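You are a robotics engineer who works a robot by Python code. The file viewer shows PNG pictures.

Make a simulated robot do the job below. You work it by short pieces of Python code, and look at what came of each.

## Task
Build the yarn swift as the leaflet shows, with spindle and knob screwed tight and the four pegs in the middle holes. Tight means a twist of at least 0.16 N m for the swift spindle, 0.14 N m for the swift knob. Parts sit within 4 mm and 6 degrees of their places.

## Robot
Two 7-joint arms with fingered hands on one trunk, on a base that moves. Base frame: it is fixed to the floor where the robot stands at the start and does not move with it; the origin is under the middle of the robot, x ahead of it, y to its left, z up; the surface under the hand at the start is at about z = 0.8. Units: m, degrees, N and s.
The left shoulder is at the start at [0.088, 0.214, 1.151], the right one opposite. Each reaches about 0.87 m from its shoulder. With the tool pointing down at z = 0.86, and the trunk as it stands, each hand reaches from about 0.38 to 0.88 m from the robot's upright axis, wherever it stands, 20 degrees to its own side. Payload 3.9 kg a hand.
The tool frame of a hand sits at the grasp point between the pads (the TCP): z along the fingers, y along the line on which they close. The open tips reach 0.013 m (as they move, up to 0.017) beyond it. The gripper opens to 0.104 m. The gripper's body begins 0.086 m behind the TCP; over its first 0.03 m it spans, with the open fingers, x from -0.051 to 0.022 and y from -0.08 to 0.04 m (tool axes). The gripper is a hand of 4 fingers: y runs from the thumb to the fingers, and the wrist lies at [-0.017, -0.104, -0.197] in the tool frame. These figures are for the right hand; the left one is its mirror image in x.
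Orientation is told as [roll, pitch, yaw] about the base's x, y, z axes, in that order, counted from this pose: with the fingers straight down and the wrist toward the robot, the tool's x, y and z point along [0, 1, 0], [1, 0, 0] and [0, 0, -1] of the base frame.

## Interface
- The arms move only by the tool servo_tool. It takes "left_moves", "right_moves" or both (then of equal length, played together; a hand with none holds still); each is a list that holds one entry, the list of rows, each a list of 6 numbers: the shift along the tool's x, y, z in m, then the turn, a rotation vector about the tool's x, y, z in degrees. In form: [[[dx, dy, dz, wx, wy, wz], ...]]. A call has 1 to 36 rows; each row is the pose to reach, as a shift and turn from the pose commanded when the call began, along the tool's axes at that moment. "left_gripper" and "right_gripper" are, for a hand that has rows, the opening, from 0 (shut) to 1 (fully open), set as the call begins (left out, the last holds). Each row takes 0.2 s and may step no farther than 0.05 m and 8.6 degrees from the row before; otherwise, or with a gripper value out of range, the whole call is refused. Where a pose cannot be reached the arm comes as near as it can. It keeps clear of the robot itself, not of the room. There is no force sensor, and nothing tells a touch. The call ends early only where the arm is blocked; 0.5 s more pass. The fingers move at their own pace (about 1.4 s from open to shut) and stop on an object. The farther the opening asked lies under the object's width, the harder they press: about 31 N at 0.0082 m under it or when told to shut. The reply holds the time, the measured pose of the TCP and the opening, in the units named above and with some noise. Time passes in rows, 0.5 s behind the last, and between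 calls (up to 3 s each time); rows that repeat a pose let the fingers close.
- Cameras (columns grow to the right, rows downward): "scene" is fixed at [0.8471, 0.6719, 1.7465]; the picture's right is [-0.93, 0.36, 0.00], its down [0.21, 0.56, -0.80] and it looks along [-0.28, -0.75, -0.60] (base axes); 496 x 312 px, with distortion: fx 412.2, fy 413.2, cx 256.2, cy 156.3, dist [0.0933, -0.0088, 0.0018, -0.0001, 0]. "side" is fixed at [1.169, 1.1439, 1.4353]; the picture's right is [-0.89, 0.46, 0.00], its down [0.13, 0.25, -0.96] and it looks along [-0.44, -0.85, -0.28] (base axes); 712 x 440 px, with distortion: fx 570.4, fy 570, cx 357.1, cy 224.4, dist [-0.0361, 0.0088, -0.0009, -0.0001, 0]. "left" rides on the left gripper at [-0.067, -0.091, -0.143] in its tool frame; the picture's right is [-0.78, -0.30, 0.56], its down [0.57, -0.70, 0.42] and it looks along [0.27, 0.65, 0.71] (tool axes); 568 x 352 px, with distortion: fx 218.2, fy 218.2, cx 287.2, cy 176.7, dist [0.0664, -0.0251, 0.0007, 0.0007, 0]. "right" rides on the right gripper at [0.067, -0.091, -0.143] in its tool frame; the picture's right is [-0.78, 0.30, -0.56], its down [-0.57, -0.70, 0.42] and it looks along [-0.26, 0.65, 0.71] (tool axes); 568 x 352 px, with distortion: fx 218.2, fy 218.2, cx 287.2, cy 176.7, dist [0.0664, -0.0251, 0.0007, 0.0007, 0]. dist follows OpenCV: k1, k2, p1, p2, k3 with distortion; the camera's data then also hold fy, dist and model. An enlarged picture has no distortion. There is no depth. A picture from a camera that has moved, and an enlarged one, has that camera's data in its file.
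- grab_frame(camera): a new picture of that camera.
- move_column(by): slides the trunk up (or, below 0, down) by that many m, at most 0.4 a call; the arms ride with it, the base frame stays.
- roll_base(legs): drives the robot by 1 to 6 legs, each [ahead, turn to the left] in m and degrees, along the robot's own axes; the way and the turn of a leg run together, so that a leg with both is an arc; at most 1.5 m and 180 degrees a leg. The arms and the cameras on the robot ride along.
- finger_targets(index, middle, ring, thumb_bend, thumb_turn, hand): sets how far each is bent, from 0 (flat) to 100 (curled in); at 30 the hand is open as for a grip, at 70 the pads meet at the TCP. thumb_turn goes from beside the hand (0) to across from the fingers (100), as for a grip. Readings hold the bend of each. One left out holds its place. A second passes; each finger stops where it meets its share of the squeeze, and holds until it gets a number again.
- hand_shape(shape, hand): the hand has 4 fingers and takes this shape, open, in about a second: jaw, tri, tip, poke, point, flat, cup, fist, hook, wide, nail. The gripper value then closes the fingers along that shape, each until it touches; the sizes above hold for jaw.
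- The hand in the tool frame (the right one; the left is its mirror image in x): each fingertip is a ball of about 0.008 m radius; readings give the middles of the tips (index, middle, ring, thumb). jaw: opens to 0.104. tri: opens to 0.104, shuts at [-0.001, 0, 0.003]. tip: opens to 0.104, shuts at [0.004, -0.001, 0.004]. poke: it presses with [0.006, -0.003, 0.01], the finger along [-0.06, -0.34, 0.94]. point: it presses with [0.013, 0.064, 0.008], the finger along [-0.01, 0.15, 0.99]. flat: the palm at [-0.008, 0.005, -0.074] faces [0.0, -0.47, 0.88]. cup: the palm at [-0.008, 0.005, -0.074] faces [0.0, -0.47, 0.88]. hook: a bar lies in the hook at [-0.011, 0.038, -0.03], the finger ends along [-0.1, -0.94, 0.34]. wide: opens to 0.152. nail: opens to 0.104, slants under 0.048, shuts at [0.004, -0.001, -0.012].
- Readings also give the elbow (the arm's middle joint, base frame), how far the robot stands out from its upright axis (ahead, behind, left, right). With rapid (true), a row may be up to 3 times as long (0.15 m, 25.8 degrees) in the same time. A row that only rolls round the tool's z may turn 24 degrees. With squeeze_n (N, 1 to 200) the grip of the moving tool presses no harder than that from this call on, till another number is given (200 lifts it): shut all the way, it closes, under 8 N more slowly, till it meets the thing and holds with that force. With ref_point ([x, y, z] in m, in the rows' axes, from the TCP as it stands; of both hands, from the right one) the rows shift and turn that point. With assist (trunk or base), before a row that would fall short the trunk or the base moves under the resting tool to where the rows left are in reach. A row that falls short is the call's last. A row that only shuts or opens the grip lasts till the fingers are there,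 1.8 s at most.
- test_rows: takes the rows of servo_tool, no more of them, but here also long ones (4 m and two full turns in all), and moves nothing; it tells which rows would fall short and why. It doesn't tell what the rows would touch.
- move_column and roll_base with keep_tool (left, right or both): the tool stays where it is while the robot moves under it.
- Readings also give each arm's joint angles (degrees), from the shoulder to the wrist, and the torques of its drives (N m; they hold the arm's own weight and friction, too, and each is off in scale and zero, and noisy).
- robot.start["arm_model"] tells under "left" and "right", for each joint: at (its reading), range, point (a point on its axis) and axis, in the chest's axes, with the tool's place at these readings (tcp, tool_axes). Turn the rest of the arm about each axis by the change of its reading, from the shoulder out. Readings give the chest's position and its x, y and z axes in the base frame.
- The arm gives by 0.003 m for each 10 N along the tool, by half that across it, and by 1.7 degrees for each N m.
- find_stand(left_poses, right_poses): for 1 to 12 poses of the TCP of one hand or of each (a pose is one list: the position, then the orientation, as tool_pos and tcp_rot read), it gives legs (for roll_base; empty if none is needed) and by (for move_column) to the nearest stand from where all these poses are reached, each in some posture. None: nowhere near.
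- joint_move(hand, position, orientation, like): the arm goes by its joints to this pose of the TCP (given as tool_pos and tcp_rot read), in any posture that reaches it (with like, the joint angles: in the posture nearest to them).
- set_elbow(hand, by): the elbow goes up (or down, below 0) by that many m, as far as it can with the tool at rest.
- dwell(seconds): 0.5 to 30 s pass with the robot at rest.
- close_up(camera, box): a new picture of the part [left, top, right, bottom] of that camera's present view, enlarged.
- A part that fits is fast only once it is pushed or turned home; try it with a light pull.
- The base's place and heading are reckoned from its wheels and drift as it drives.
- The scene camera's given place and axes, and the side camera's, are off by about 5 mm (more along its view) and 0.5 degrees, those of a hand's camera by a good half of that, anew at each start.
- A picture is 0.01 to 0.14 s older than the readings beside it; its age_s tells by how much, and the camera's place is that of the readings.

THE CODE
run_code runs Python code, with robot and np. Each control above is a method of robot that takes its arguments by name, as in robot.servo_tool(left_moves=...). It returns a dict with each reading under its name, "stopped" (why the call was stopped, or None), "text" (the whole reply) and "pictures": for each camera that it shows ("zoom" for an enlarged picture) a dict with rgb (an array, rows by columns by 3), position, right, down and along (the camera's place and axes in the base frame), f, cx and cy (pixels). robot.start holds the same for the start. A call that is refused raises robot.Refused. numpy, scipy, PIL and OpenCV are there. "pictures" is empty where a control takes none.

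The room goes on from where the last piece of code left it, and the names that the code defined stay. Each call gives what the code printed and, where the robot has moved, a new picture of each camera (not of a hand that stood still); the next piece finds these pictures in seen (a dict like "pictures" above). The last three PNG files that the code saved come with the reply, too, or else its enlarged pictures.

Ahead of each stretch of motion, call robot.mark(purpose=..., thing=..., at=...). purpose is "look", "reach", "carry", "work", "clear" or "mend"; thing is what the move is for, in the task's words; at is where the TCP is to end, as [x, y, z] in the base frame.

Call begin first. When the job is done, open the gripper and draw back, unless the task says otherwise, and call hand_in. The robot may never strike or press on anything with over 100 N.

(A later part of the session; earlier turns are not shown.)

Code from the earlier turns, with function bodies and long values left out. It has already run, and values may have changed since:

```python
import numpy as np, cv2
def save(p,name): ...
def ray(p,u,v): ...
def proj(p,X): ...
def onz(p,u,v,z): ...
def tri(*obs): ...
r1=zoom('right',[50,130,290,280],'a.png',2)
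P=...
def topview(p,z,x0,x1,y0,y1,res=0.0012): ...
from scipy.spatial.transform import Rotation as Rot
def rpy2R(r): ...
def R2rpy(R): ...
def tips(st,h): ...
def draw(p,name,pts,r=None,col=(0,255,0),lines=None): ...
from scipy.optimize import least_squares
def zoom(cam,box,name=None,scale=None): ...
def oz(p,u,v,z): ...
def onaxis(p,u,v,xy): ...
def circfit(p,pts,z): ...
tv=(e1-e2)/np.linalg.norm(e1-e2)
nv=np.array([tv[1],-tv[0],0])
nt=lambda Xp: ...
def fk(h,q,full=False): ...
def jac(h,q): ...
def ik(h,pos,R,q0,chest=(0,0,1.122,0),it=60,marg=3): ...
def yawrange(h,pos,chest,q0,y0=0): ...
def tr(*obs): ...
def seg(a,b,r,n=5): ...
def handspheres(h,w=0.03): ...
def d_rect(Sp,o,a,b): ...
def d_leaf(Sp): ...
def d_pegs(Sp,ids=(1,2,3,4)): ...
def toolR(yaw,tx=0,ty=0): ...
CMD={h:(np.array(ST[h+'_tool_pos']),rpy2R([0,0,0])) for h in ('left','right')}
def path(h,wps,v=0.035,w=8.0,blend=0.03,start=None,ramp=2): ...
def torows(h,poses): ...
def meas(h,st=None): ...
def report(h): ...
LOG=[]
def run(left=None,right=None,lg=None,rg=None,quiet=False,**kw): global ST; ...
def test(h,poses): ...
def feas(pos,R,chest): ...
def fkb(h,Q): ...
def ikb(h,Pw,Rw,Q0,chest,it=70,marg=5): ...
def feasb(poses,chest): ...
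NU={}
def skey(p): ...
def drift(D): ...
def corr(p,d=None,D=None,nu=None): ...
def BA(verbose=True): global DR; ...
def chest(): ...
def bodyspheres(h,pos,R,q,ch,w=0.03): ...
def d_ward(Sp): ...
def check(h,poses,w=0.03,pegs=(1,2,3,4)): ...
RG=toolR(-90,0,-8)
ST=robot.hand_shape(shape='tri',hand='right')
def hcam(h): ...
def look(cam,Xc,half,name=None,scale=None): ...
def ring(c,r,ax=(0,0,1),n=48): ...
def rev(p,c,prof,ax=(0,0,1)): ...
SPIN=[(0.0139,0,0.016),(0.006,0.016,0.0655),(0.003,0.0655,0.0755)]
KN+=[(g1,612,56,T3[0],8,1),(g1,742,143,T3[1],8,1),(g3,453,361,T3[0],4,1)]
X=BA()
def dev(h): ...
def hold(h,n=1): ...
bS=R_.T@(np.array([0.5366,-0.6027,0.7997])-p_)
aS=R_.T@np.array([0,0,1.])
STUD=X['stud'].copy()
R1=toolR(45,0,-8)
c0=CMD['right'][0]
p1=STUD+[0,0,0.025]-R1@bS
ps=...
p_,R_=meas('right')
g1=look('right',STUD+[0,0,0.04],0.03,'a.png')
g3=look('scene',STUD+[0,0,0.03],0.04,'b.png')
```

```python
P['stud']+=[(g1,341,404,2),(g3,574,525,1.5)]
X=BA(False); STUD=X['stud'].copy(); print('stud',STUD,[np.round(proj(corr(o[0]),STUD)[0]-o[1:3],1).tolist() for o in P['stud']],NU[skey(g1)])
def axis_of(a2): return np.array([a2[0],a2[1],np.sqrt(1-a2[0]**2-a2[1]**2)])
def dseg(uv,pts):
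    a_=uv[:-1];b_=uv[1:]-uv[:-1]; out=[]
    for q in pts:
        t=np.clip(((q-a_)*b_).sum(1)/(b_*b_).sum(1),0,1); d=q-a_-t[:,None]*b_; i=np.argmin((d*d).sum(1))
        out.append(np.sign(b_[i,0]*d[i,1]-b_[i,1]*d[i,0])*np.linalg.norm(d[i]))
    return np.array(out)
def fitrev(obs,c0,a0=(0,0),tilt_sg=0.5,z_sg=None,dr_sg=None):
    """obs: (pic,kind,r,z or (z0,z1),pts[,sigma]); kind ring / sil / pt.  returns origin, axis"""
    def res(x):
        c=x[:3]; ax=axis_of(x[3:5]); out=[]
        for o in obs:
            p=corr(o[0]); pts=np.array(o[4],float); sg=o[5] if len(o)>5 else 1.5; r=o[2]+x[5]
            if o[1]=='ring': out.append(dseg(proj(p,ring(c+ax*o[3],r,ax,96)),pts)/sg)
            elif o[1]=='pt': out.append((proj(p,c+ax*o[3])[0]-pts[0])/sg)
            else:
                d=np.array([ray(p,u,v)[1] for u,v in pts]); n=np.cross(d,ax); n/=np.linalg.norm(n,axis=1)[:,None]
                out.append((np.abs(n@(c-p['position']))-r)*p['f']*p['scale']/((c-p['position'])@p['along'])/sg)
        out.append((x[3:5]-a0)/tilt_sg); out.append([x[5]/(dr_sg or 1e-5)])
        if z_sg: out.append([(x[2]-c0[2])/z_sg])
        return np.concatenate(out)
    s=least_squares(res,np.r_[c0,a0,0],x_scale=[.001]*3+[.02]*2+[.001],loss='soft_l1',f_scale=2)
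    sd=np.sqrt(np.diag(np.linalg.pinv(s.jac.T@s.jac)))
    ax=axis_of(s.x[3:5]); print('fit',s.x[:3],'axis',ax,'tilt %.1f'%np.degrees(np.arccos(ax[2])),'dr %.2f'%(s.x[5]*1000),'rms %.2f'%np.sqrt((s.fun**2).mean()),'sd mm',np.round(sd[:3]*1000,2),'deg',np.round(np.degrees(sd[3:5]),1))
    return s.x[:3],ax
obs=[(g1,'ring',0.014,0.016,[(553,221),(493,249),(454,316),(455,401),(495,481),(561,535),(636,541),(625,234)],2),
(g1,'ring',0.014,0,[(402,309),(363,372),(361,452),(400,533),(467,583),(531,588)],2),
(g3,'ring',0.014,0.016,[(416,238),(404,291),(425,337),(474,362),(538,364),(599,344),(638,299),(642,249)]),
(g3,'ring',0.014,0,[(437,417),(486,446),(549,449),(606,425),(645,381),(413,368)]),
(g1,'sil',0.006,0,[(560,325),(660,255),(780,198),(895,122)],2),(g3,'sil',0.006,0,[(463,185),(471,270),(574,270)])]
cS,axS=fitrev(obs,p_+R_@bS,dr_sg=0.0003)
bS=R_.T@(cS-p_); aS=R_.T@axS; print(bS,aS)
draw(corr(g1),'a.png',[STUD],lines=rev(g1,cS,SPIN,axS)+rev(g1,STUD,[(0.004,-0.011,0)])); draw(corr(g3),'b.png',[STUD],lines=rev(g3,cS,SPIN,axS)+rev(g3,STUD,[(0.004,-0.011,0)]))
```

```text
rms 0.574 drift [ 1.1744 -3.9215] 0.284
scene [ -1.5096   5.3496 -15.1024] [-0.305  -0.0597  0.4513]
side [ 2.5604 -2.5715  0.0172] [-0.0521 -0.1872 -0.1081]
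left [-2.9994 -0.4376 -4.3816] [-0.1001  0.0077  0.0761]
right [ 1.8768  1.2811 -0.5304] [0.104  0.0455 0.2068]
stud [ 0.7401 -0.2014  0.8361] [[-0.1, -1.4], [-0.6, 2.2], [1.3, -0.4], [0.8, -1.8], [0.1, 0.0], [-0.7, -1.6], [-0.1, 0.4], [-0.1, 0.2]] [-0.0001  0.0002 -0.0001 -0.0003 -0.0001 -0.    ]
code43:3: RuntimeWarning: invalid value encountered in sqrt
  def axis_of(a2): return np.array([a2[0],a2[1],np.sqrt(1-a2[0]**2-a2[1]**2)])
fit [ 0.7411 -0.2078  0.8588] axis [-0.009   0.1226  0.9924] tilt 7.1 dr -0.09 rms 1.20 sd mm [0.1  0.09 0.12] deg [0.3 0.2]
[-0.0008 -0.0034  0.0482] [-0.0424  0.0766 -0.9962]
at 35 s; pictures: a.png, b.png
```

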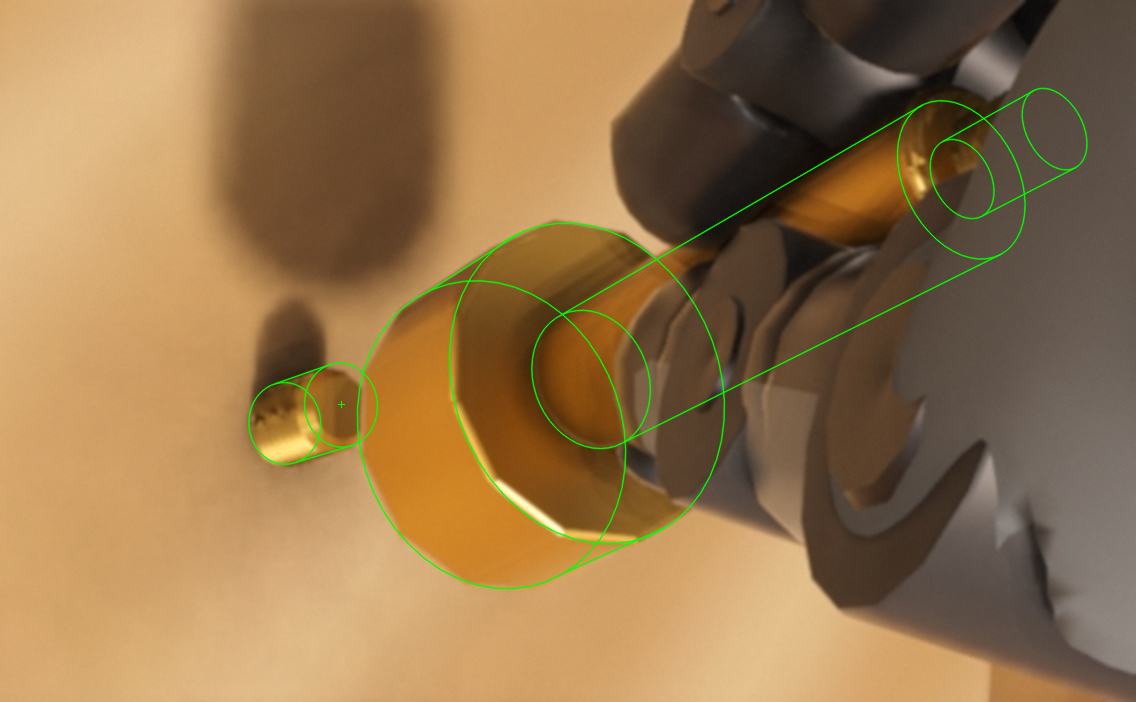

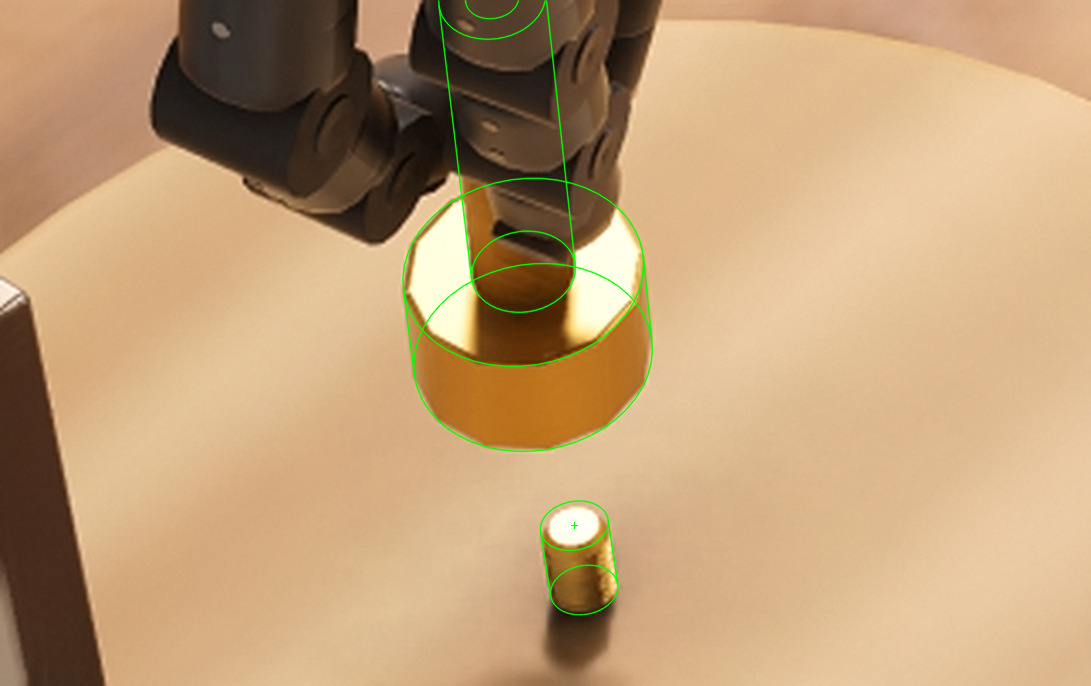

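```python
def axis_of(a2): return np.array([a2[0],a2[1],np.sqrt(max(1e-6,1-a2[0]**2-a2[1]**2))])
obs.append((g1,'ring',0.0058,0.065,[(904,135),(909,175),(920,103),(950,88)],2))
cS,axS=fitrev(obs,cS,axS[:2],dr_sg=0.0003)
bS=R_.T@(cS-p_); aS=R_.T@axS
def align(a,b):
    v=np.cross(a,b); s=np.linalg.norm(v)
    return np.eye(3) if s<1e-9 else Rot.from_rotvec(v/s*np.arctan2(s,a@b)).as_matrix()
def place(c,ax,target,h='right'):
    """commanded pose that brings the held point c (axis ax) to target, upright"""
    A_=align(ax,np.array([0,0,1.])); pc,Rc=CMD[h]; pm,_=meas(h)
    return np.array(target)+A_@(pm-c)-(pm-pc),A_@Rc
pt,Rt=place(cS,axS,STUD+[0,0,0.0025]); print(pt,R2rpy(Rt))
run(right=path('right',[(pt,Rt,0.008)],w=3)); print(ST['right_fingertips'])
p_,R_=meas('right'); print(p_+R_@bS-STUD,R_@aS)
g1=look('right',STUD+[0,0,0.02],0.03); g3=look('scene',STUD+[0,0,0.015],0.04)
draw(corr(g1),'a.png',[STUD],lines=rev(g1,p_+R_@bS,SPIN,R_@aS)); draw(corr(g3),'b.png',[STUD],lines=rev(g3,p_+R_@bS,SPIN,R_@aS))
```

```text
fit [ 0.7408 -0.2079  0.859 ] axis [0.008  0.1326 0.9911] tilt 7.6 dr -0.05 rms 1.60 sd mm [0.07 0.08 0.11] deg [0.2 0.2]
[ 0.737  -0.2003  0.8879] [-2.9192 -5.7034 44.7467]
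right t=36.1 pos [ 0.7384 -0.2002  0.8878] rot [-3.0, -5.7, 44.7] dev mm [ 1.4  0.1 -0.1] deg [-0.06 -0.05 -0.05] w 0.0002 
   q [45.3, 61.5, -72.4, 99.8, 87.6, -26.1, -31.4] tau [13.25, 6.78, 9.65, 3.09, -0.49, 0.97, 0.01] elbow [0.3483, -0.3587, 1.2371] chest z 1.3218 stopped None
[[0.007, 0.0052, 0.005], [-0.0106, 0.0067, 0.0034], [-0.03, -0.004, -0.0648], [-0.0018, -0.0108, 0.0022]]
[ 0.0014 -0.0003  0.0037] [-0.0061  0.0011  1.    ]
at 36 s; pictures: scene, right, side, a.png, b.png
```

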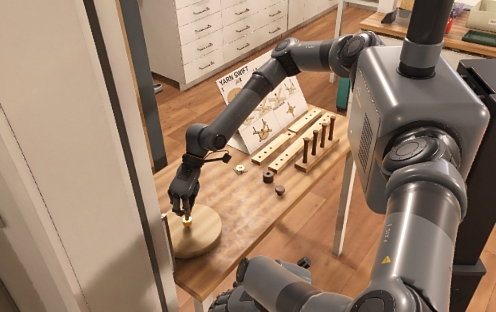

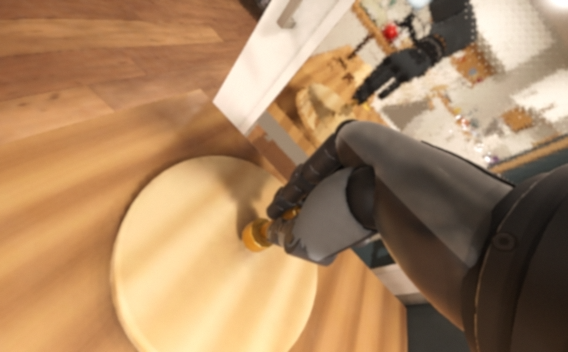

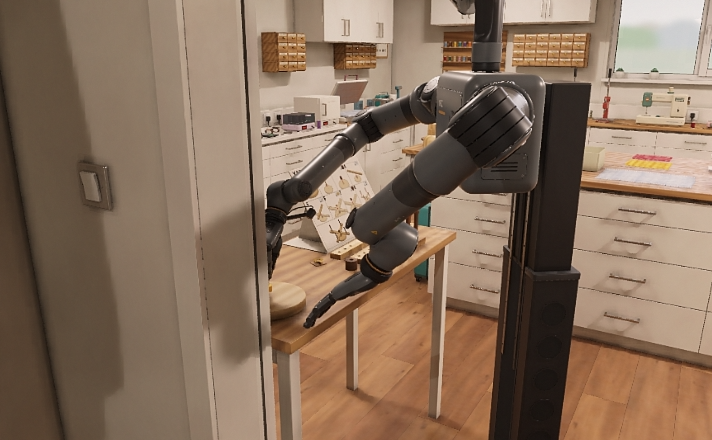

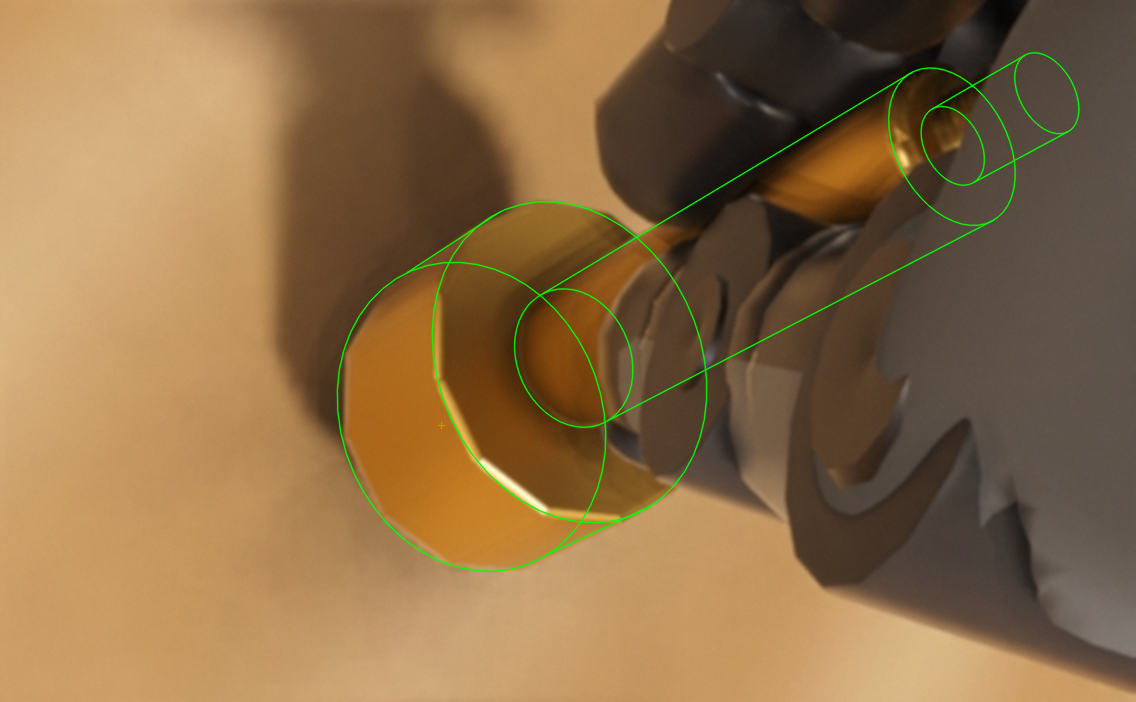

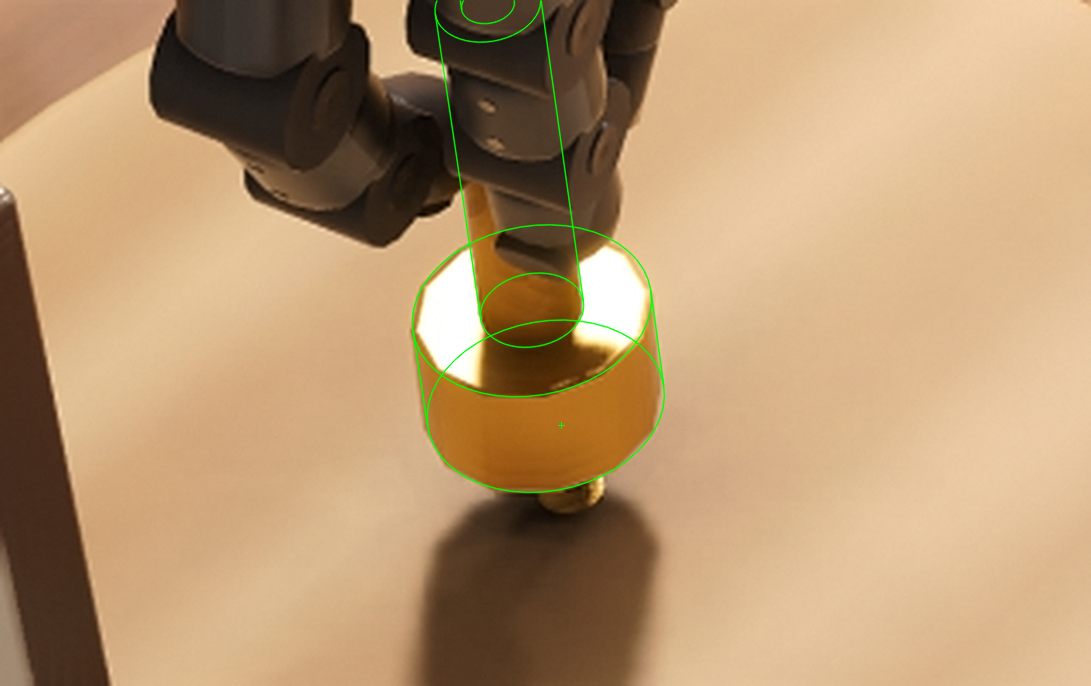

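```python
def held(b,a,h='right'):
    p_,R_=meas(h); return p_+R_@b,R_@a
def nudge(d,v=0.003,h='right',dR=None,**kw):
    pc,Rc=CMD[h]; return run(**{h:path(h,[(pc+np.array(d),Rc if dR is None else dR@Rc,v)],ramp=1)},**kw)
c_,a_=held(bS,aS); nudge(STUD+[0,0,0.0008]-c_)
c_,a_=held(bS,aS); print('off',c_-STUD)
e=STUD-c_
if np.hypot(e[0],e[1])<0.0009:
    nudge([e[0]*0.7,e[1]*0.7,-0.005],v=0.0015); c_,a_=held(bS,aS); print('off',c_-STUD,ST['right_fingertips'])
g1=look('right',STUD+[0,0,0.015],0.03); g3=look('scene',STUD+[0,0,0.01],0.04)
draw(corr(g1),'a.png',[STUD],lines=rev(g1,c_,SPIN,a_)); draw(corr(g3),'b.png',[STUD],lines=rev(g3,c_,SPIN,a_))
```

```text
right t=36.9 pos [ 0.7365 -0.1999  0.885 ] rot [-2.9, -5.8, 44.7] dev mm [ 0.9  0.1 -0. ] deg [ 0.08 -0.06 -0.04] w 0.0002 
   q [45.0, 61.4, -72.6, 99.8, 87.2, -25.9, -31.3] tau [13.61, 7.26, 9.56, 2.78, -0.62, 0.95, 0.06] elbow [0.3467, -0.3638, 1.2331] chest z 1.3218 stopped None
off [-0.0005  0.0002  0.0009]
right t=38.0 pos [ 0.7377 -0.2003  0.8799] rot [-2.9, -5.8, 44.7] dev mm [ 1.8 -0.1 -0.1] deg [ 0.08 -0.06 -0.04] w 0.0002 
   q [44.8, 60.9, -72.6, 99.0, 87.6, -25.7, -32.0] tau [13.69, 6.27, 9.34, 2.48, -0.6, 0.9, 0.02] elbow [0.3521, -0.3616, 1.2322] chest z 1.3218 stopped None
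off [ 0.0007 -0.0002 -0.0042] [[0.007, 0.0052, 0.005], [-0.0106, 0.0067, 0.0034], [-0.03, -0.004, -0.0648], [-0.0018, -0.0108, 0.0022]]
at 38 s; pictures: scene, right, side, a.png, b.png
```

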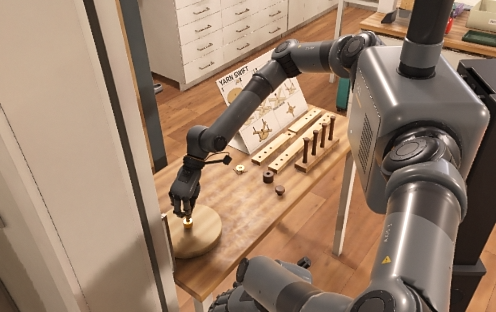

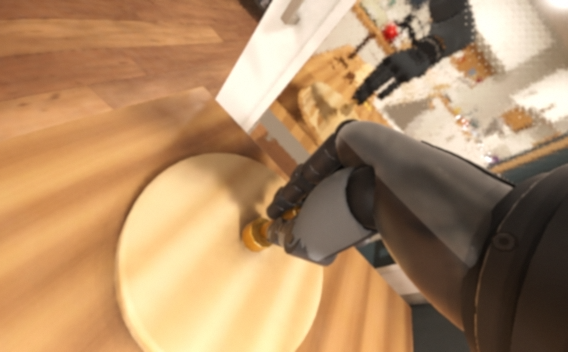

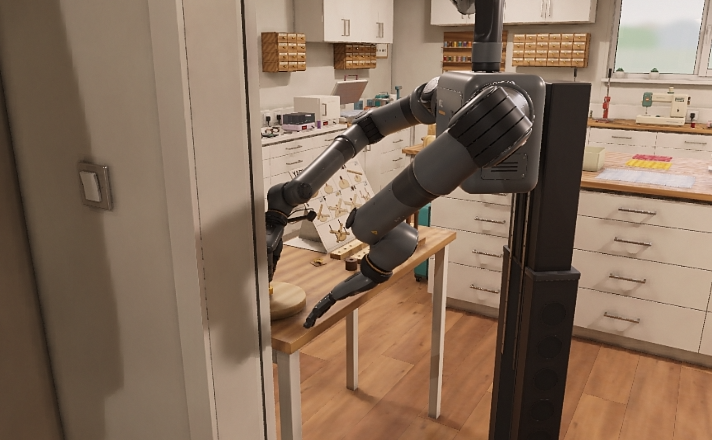

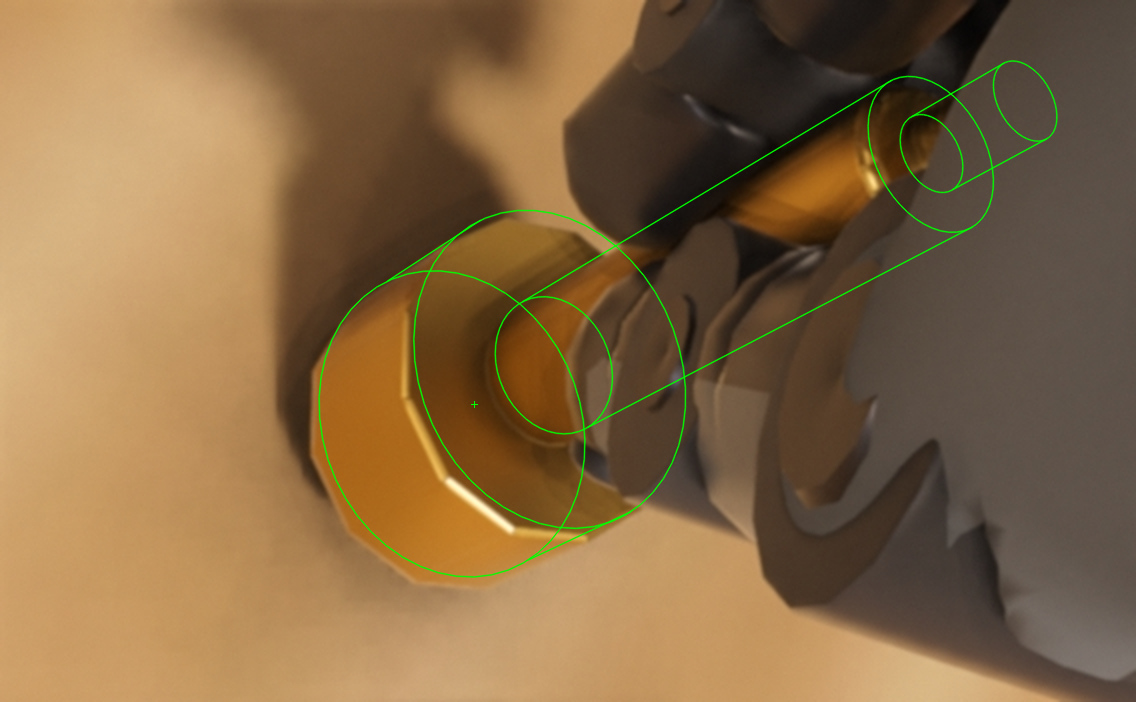

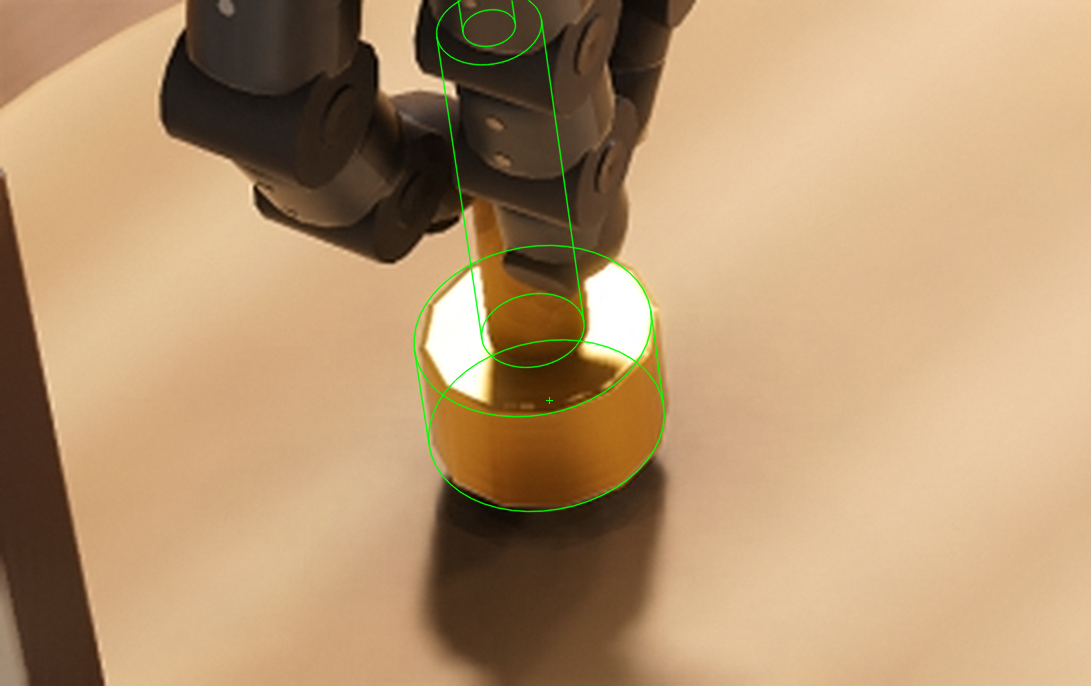

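```python
def rel(p,st,h='right'):
    p_,R_=meas(h,st); M=np.stack([p['right'],p['down'],p['along']],1)
    return R_.T@(p['position']-p_)*1000,(R_.T@M)[:,2]
print(rel(r1,robot.start)); print(rel(g1,ST))
ps_={skey(o[0]):o[0] for v in P.values() for o in v if o[0]['cam']=='right'}
for k,p in ps_.items():
    for st in LOG:
        if np.linalg.norm(rel(p,st)[0]-[67,-91,-143])<5: print(st['time_s'],rel(p,st))
for st in LOG[-7:]:
    p_,R_=meas('right',st); ch=np.array(st['chest position']); A_=np.array(st['chest axes']).T
    print(st['time_s'],p_,(A_@fk('right',st['right_joint angles'])[0]+ch-p_)*1000,ch)
```

```text
(array([  66.7526,  -90.7475, -144.6423]), array([-0.266 ,  0.6464,  0.7153]))
(array([  66.3783,  -91.6447, -143.5199]), array([-0.2651,  0.649 ,  0.7131]))
4.8 (array([  66.7527,  -90.7473, -144.7423]), array([-0.266 ,  0.6464,  0.7153]))
8.9 (array([  66.7524,  -89.7477, -144.5406]), array([-0.266 ,  0.6464,  0.7153]))
14.6 (array([  67.1527,  -90.4473, -144.7411]), array([-0.2654,  0.6489,  0.7131]))
34.8 (array([  66.5423,  -90.1381, -144.5544]), array([-0.2657,  0.6482,  0.7136]))
27.0 (array([  66.6145,  -89.6503, -142.6088]), array([-0.2652,  0.6495,  0.7126]))
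27.0 [ 0.5498 -0.5971  0.8699] [-0.2618 -1.0993 -1.811 ] [0.2769 0.1389 1.3216]
28.1 [ 0.5392 -0.6028  0.8475] [ 0.4275  0.4662 -0.0878] [0.2769 0.139  1.3216]
29.8 [ 0.5394 -0.6031  0.8473] [-0.592   0.1303 -0.4391] [0.2769 0.1387 1.3216]
34.8 [ 0.7384 -0.2001  0.9064] [-0.0169 -0.8897  0.0848] [0.2771 0.1389 1.3218]
36.1 [ 0.7384 -0.2002  0.8878] [ 0.5309 -1.3395 -0.6769] [0.2772 0.1389 1.3218]
36.9 [ 0.7365 -0.1999  0.885 ] [ 0.0233 -0.9225 -1.2915] [0.2771 0.1389 1.3218]
38.0 [ 0.7377 -0.2003  0.8799] [-0.3466 -1.353  -0.0629] [0.2771 0.1389 1.3218]
at 38 s; pictures: none, as the robot has not moved
```

```python
def campose(p):
    M=np.stack([p['right'],p['down'],p['along']],1); U,_,Vt=np.linalg.svd(M); return np.array(p['position']),U@Vt
gA=obs[0][0]; pa,Ma=campose(gA); pb,Mb=campose(g1)
cS2=pb+Mb@Ma.T@(cS-pa); ax2=Mb@Ma.T@axS; print(cS2-STUD,ax2)
draw(corr(g1),'a.png',[STUD],lines=rev(g1,cS2,SPIN,ax2)); draw(corr(g3),'b.png',[STUD],lines=rev(g3,cS2,SPIN,ax2))
```

```text
[-0.0001 -0.0012 -0.0053] [-0.0065 -0.0019  1.    ]
at 38 s; pictures: a.png, b.png
```

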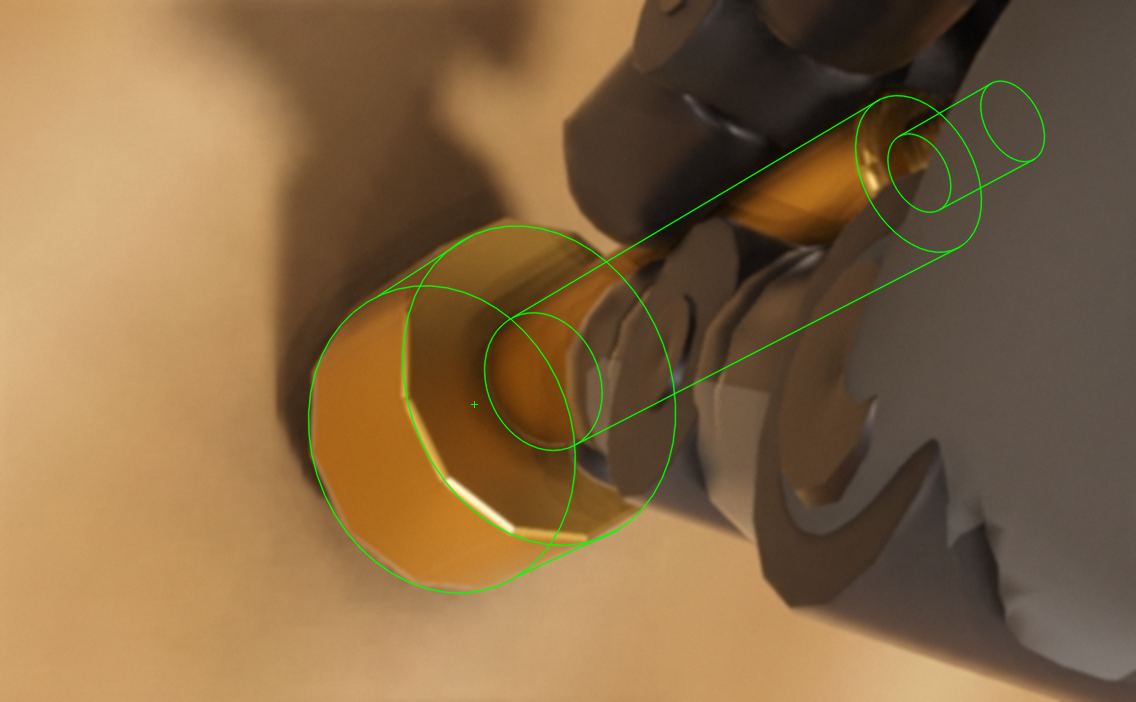

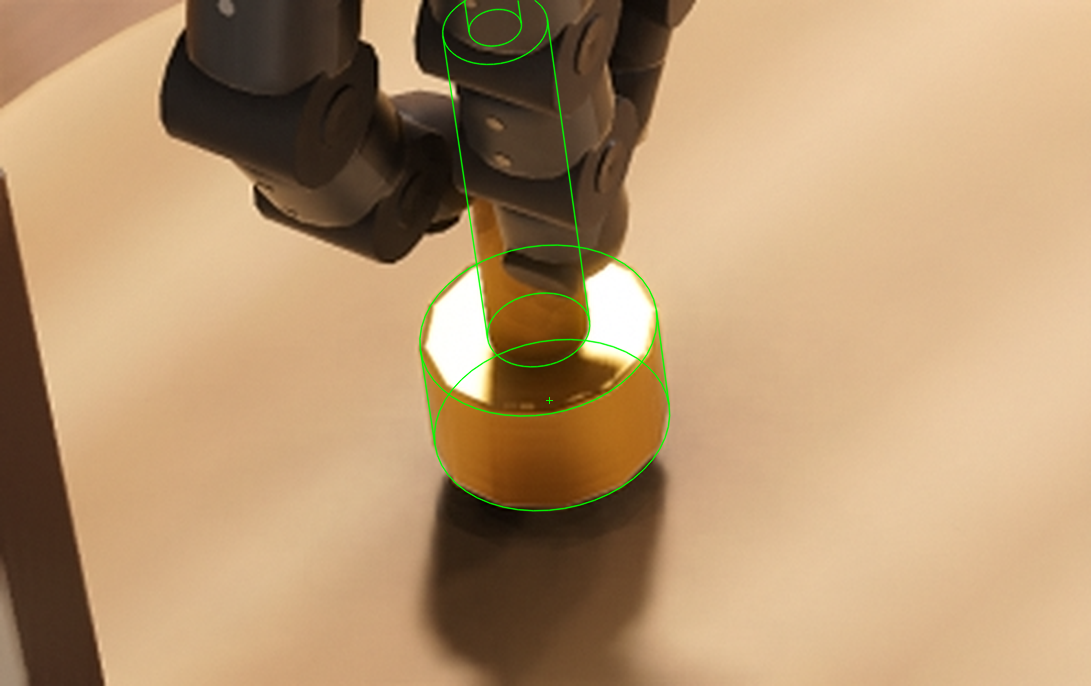

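```python
pairs=[(r1,robot.start),(g1,ST),(gA,[s_ for s_ in LOG if s_['time_s']==34.8][0]),(KN[-2][0],[s_ for s_ in LOG if s_['time_s']==27.0][0])]
MP=np.mean([rel(p,st)[0] for p,st in pairs],0)/1000
MR=Rot.from_matrix([meas('right',st)[1].T@campose(p)[1] for p,st in pairs]).mean().as_matrix(); print(MP,MR)
meas0=meas
_mc={}
def meas(h,st=None):
    if h!='right' or st is not None: return meas0(h,st)
    if _mc.get('st') is not ST:
        pc,Mc=campose(hcam('right')); R=Mc@MR.T; _mc.update(st=ST,v=(pc-R@MP,R))
    return _mc['v']
p_,R_=meas('right'); print(p_,meas0('right')[0],CMD['right'][0]); bS=R_.T@(cS2-p_); aS=R_.T@ax2
nudge([0,0.0005,-0.004],v=0.0015); c_,a_=held(bS,aS); print('off',c_-STUD,ST['right_fingertips'])
g1=look('right',STUD+[0,0,0.015],0.03); g3=look('scene',STUD+[0,0,0.01],0.04)
draw(corr(g1),'a.png',[STUD],lines=rev(g1,c_,SPIN,a_)); draw(corr(g3),'b.png',[STUD],lines=rev(g3,c_,SPIN,a_))
```

```text
[ 0.0666 -0.0905 -0.1438] [[-0.7756 -0.5726 -0.2655]
 [ 0.296  -0.7015  0.6483]
 [-0.5575  0.4242  0.7136]]
[ 0.7371 -0.201   0.8796] [ 0.7377 -0.2003  0.8799] [ 0.7359 -0.2002  0.88  ]
right t=39.0 pos [ 0.7352 -0.2009  0.8783] rot [-3.0, -5.8, 44.7] dev mm [-0.8 -1.2  2.3] deg [-0.04 -0.13 -0.02] w 0.0002 
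   q [44.6, 60.6, -72.6, 98.7, 87.3, -25.5, -32.0] tau [11.94, 4.66, 6.12, 3.69, -0.17, 0.46, 0.1] elbow [0.3494, -0.3572, 1.2282] chest z 1.3219 stopped None
off [-0.002  -0.0012 -0.0065] [[0.007, 0.0052, 0.005], [-0.0112, 0.0058, 0.0031], [-0.03, -0.004, -0.0648], [-0.0018, -0.0108, 0.0022]]
at 39 s; pictures: scene, side, a.png, b.png
```

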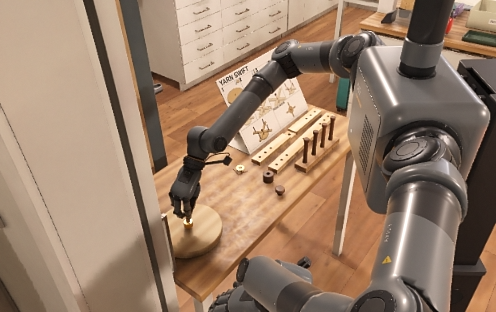

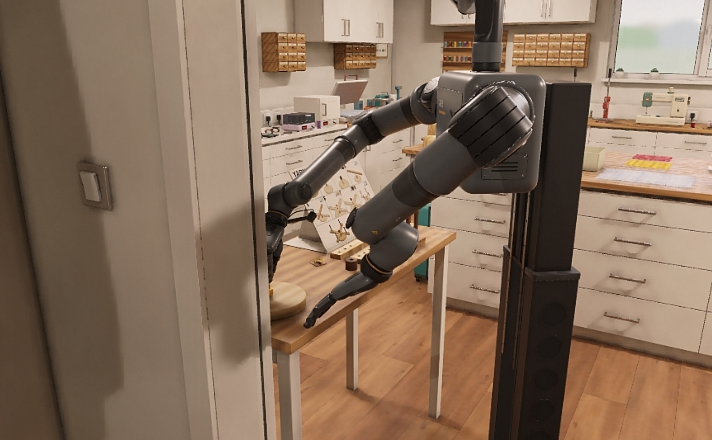

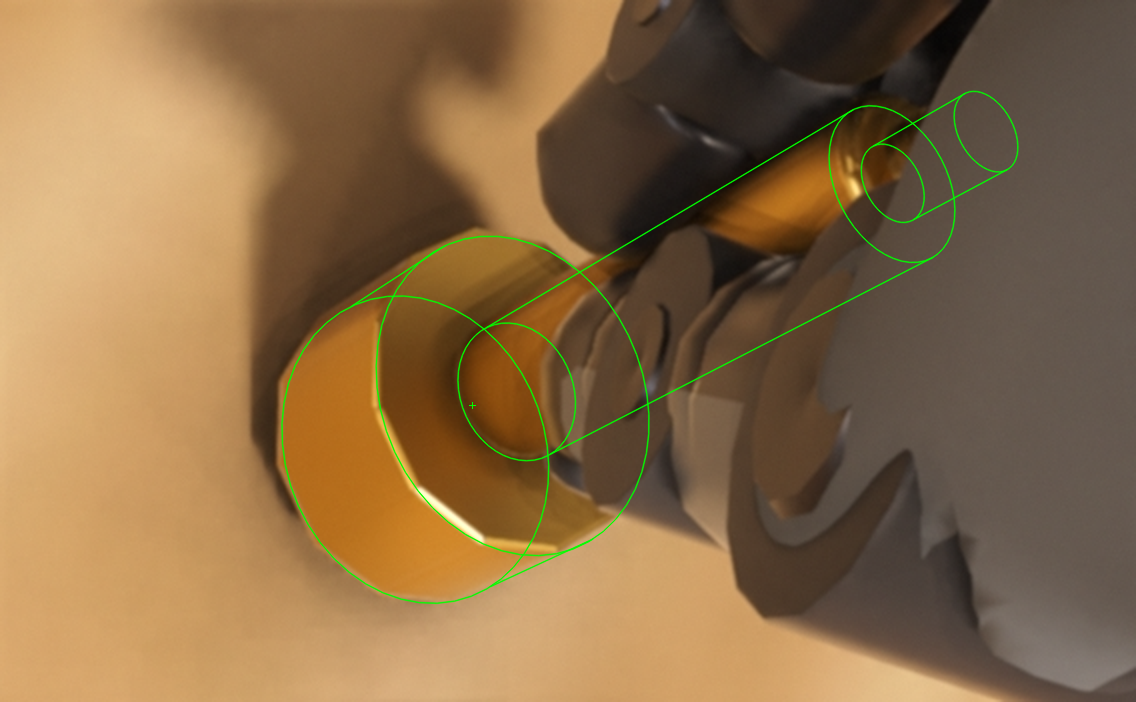

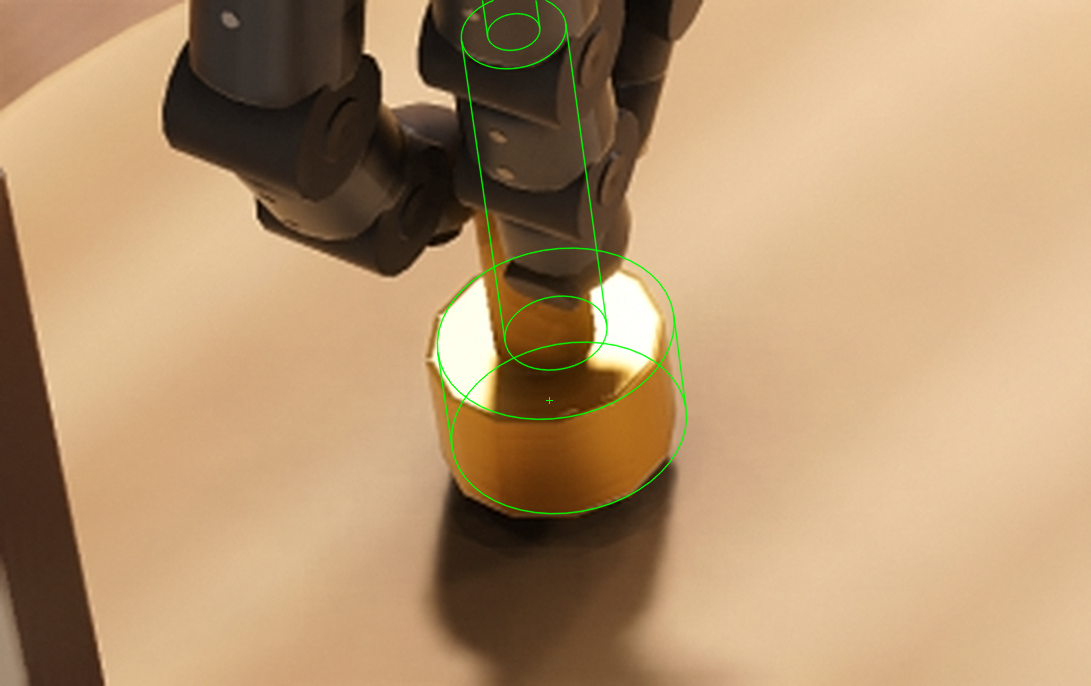

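```python
def meas(h,st=None):
    if h!='right' or st is not None: return meas0(h,st)
    if _mc.get('st') is not ST:
        pc,Mc=campose(hcam('right')); R=Mc@MR.T; p0,R0_=meas0('right')
        _mc.update(st=ST,v=((pc-R@MP+p0)/2,Rot.from_matrix([R,R0_]).mean().as_matrix()))
    return _mc['v']
def Rz(a): return Rot.from_euler('z',a,degrees=True).as_matrix()
def prof(total,step,ramp=2):
    n=int(np.ceil(abs(total)/step+ramp))
    return [np.clip((k-np.linspace(0,ramp,21))/(n-ramp),0,1).mean() for k in range(1,n+1)]
def turn(axis_xy,ang,dz=0,step=8.3,start=None,ramp=2):
    pc,Rc=start or CMD['right']; o=np.array([axis_xy[0],axis_xy[1],0])
    return [(o+Rz(ang*s)@(pc-o)+[0,0,dz*s],Rz(ang*s)@Rc) for s in prof(ang,step,ramp)]
AX=STUD[:2]-[0.0004,-0.0002]
ps=turn(AX,-170,-0.0005); check('right',ps); test('right',ps)
```

```text
rows 23 min clearance leaflet/pegs/wardrobe [0.248 0.125 0.021] at rows [ 0  8 20] ik err 0.0002 q end [  39.  -16.   -4.   42.  -39. -109.  125.]
every row is in reach
right fingertips at the last pose, as now bent (base frame): [[0.747, -0.211, 0.871], [0.732, -0.201, 0.874], [0.729, -0.178, 0.941], [0.75, -0.193, 0.873]]
at 39 s; pictures: scene, side
```

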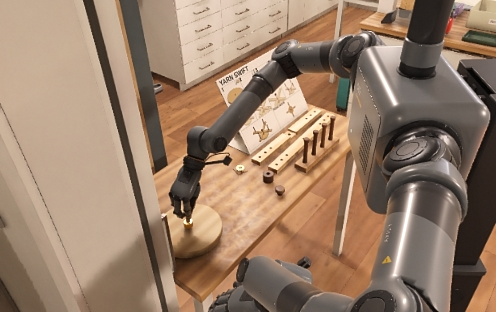

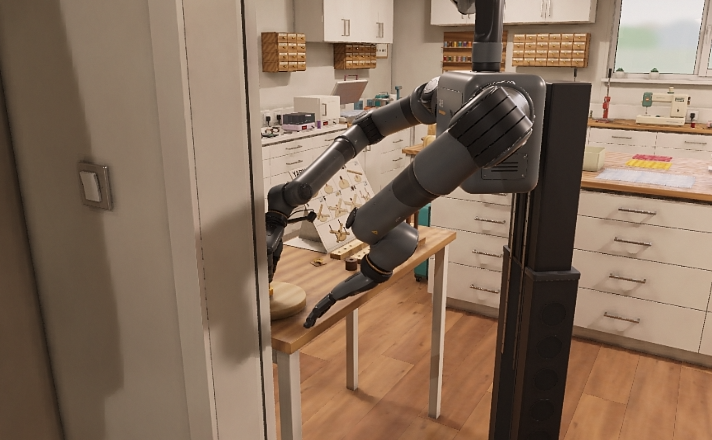

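```python
h1=zoom('left',[150,0,350,130],'a.png'); h2=zoom('scene',[140,200,220,290],'b.png'); h3=zoom('right',[190,0,400,150],'c.png')
```

```text
at 39 s; pictures: a.png, b.png, c.png
```

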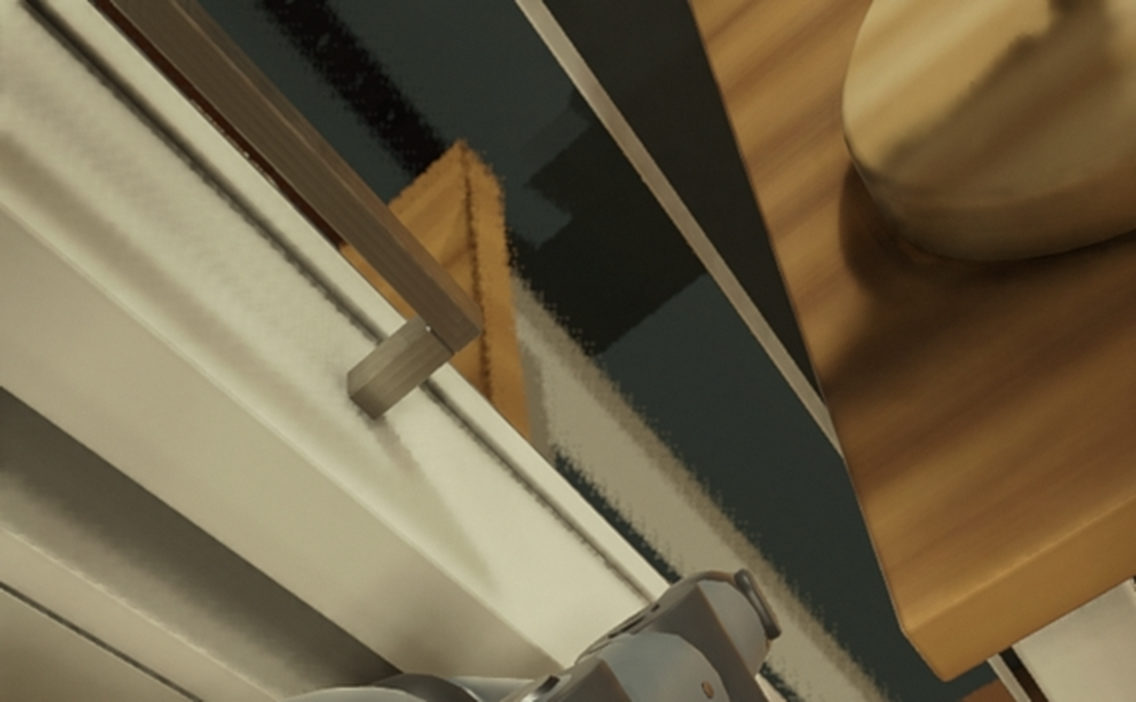

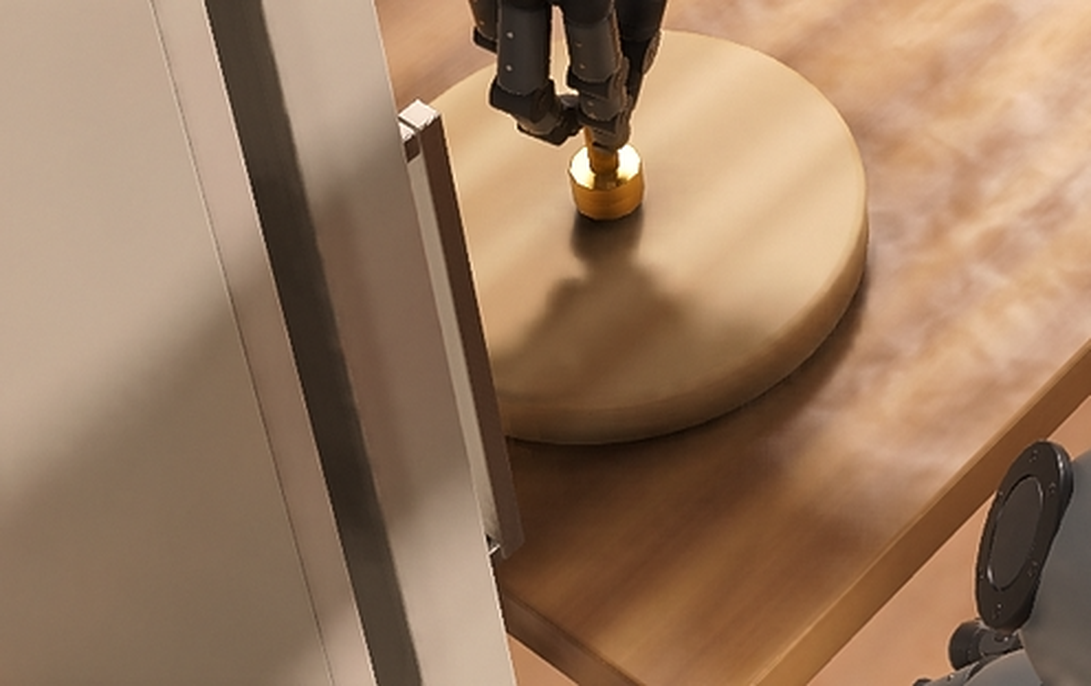

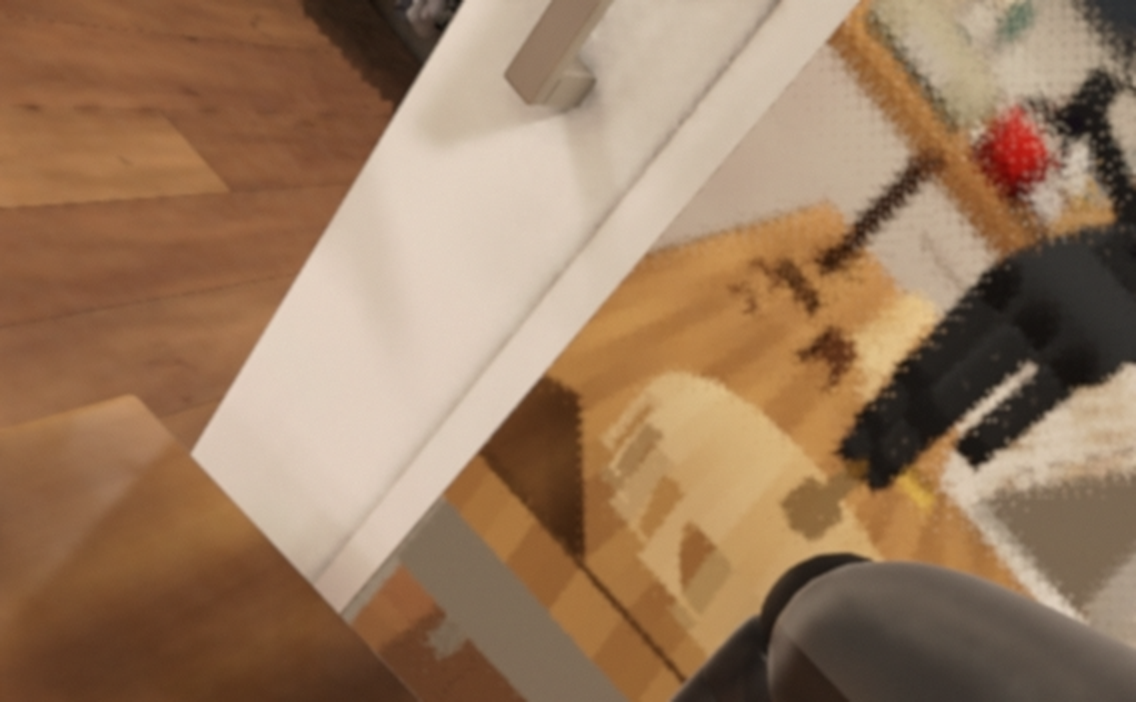

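```python
Hb,e=tr((h1,466,346),(h2,523,545),(h3,505,77)); print('handle bottom near corner',nt(Hb),e)
Hd,e=tr((h1,349,384),(h3,590,72)); print('door at post',nt(Hd),e)
print('handle top',onaxis(h2,441,115,Hb),'table corner',nt(tr((h1,903,630),(h3,134,396))[0]),'stud',nt(STUD))
def d_ward(Sp):
    n_=Sp[:,:3]@nv; t_=Sp[:,:3]@tv
    wall=np.hypot(np.clip(0.732-t_,0,9),np.clip(0.30-n_,0,9))-Sp[:,3]
    hand=np.hypot(np.clip(Hb@tv-t_,0,9),np.clip(abs(n_-Hb@nv-0.005)-0.006,0,9))-Sp[:,3]
    back=np.hypot(np.clip(0.89-n_,0,9),np.clip(0.15-t_,0,9))-Sp[:,3]
    return min(wall.min(),hand.min(),back.min())
q=np.array(ST['right_joint angles'])
for rng in (range(45,-146,-15),range(45,200,15)):
    q=np.array(ST['right_joint angles'])
    for y in rng:
        pos=np.r_[STUD[:2],0.845]; q,e=ik('right',pos,toolR(y),q,chest(),40); B=bodyspheres('right',pos,toolR(y),q,chest(),0.045)
        print(y,round(e,4),q.round(),round(d_ward(B),3))
```

```text
handle bottom near corner [0.388 0.715 0.927] [0.0029, 0.0021, 0.0026]
door at post [0.394 0.748 0.934] [0.001, 0.001]
handle top (1.1189, 0.0015) table corner [0.366 0.672 0.798] stud [0.551 0.534 0.836]
45 0.0 [ 47.  54. -75.  90.  88. -31. -33.] 0.134
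30 0.0 [ 43.  56. -76.  95.  61. -26.   3.] 0.141
15 0.0001 [ 33.  53. -67.  97.  36. -32.  29.] 0.14
0 0.0 [ 25.  48. -60.  98.  20. -42.  46.] 0.141
-15 0.0 [ 21.  42. -56.  97.   9. -52.  60.] 0.146
-30 0.0 [ 19.  36. -53.  96.   2. -63.  72.] 0.146
-45 0.0 [ 19.  30. -52.  92.  -4. -73.  82.] 0.117
-60 0.0 [ 20.  23. -50.  88.  -7. -83.  92.] 0.095
-75 0.0 [ 21.  17. -47.  82.  -9. -91. 102.] 0.077
-90 0.0 [ 24.  10. -43.  74. -11. -98. 111.] 0.06
-105 0.0001 [  27.    4.  -37.   66.  -12. -104.  121.] 0.051
-120 0.0001 [  31.   -2.  -30.   56.  -13. -108.  130.] 0.05
-135 0.0002 [  37.  -10.  -15.   44.  -19. -108.  139.] 0.042
45 0.0 [ 47.  54. -75.  90.  88. -31. -33.] 0.134
60 0.0001 [ 48.  50. -70.  82. 103. -43. -59.] 0.129
75 0.0 [ 49.  45. -67.  73. 108. -56. -77.] 0.129
90 0.0 [ 52.  39. -66.  64. 109. -68. -92.] 0.132
105 0.0 [  56.   32.  -67.   53.  109.  -78. -106.] 0.139
120 0.0001 [  59.   25.  -68.   42.  106.  -87. -121.] 0.122
135 0.0001 [  63.   15.  -69.   28.  101.  -94. -137.] 0.096
150 0.0033 [  64.    9.  -68.   21.   92.  -99. -151.] 0.072
165 0.0035 [  65.    6.  -75.   21.   91. -100. -162.] 0.053
180 0.0011 [  65.    8.  -83.   29.   91. -100. -169.] 0.04
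195 0.0169 [  67.   16.  -90.   46.   90.  -98. -169.] 0.033
at 39 s; pictures: none, as the robot has not moved
```

```python
ps=turn(AX,-165,-0.0005)
robot.mark(purpose='work',thing='swift spindle',at=ps[-1][0].tolist())
run(right=ps); c_,a_=held(bS,aS); print('off',c_-STUD,a_,ST['right_fingertips'])
g1=look('right',STUD+[0,0,0.015],0.03,'a.png'); g3=look('scene',STUD+[0,0,0.01],0.04,'b.png')
draw(corr(g1),'c.png',[STUD],lines=rev(g1,c_,SPIN,a_))
```

```text
right t=43.8 pos [ 0.7447 -0.2013  0.8774] rot [-2.8, -6.1, -120.1] dev mm [1.  0.4 1.9] deg [-0.39  0.05  0.16] w 0.0002 
   q [37.2, -1.9, -33.3, 52.2, -9.3, -114.7, 130.3] tau [14.5, -1.11, 2.0, 6.34, -0.93, 0.92, 0.17] elbow [0.4577, -0.1166, 1.105] chest z 1.3232 stopped None
off [ 0.0014  0.0006 -0.0075] [0.0061 0.0078 1.    ] [[0.0062, 0.0029, 0.004], [-0.0105, 0.0086, 0.004], [-0.03, -0.004, -0.0648], [-0.0018, -0.0097, 0.0018]]
at 44 s; pictures: scene, right, side, a.png, b.png, c.png
```

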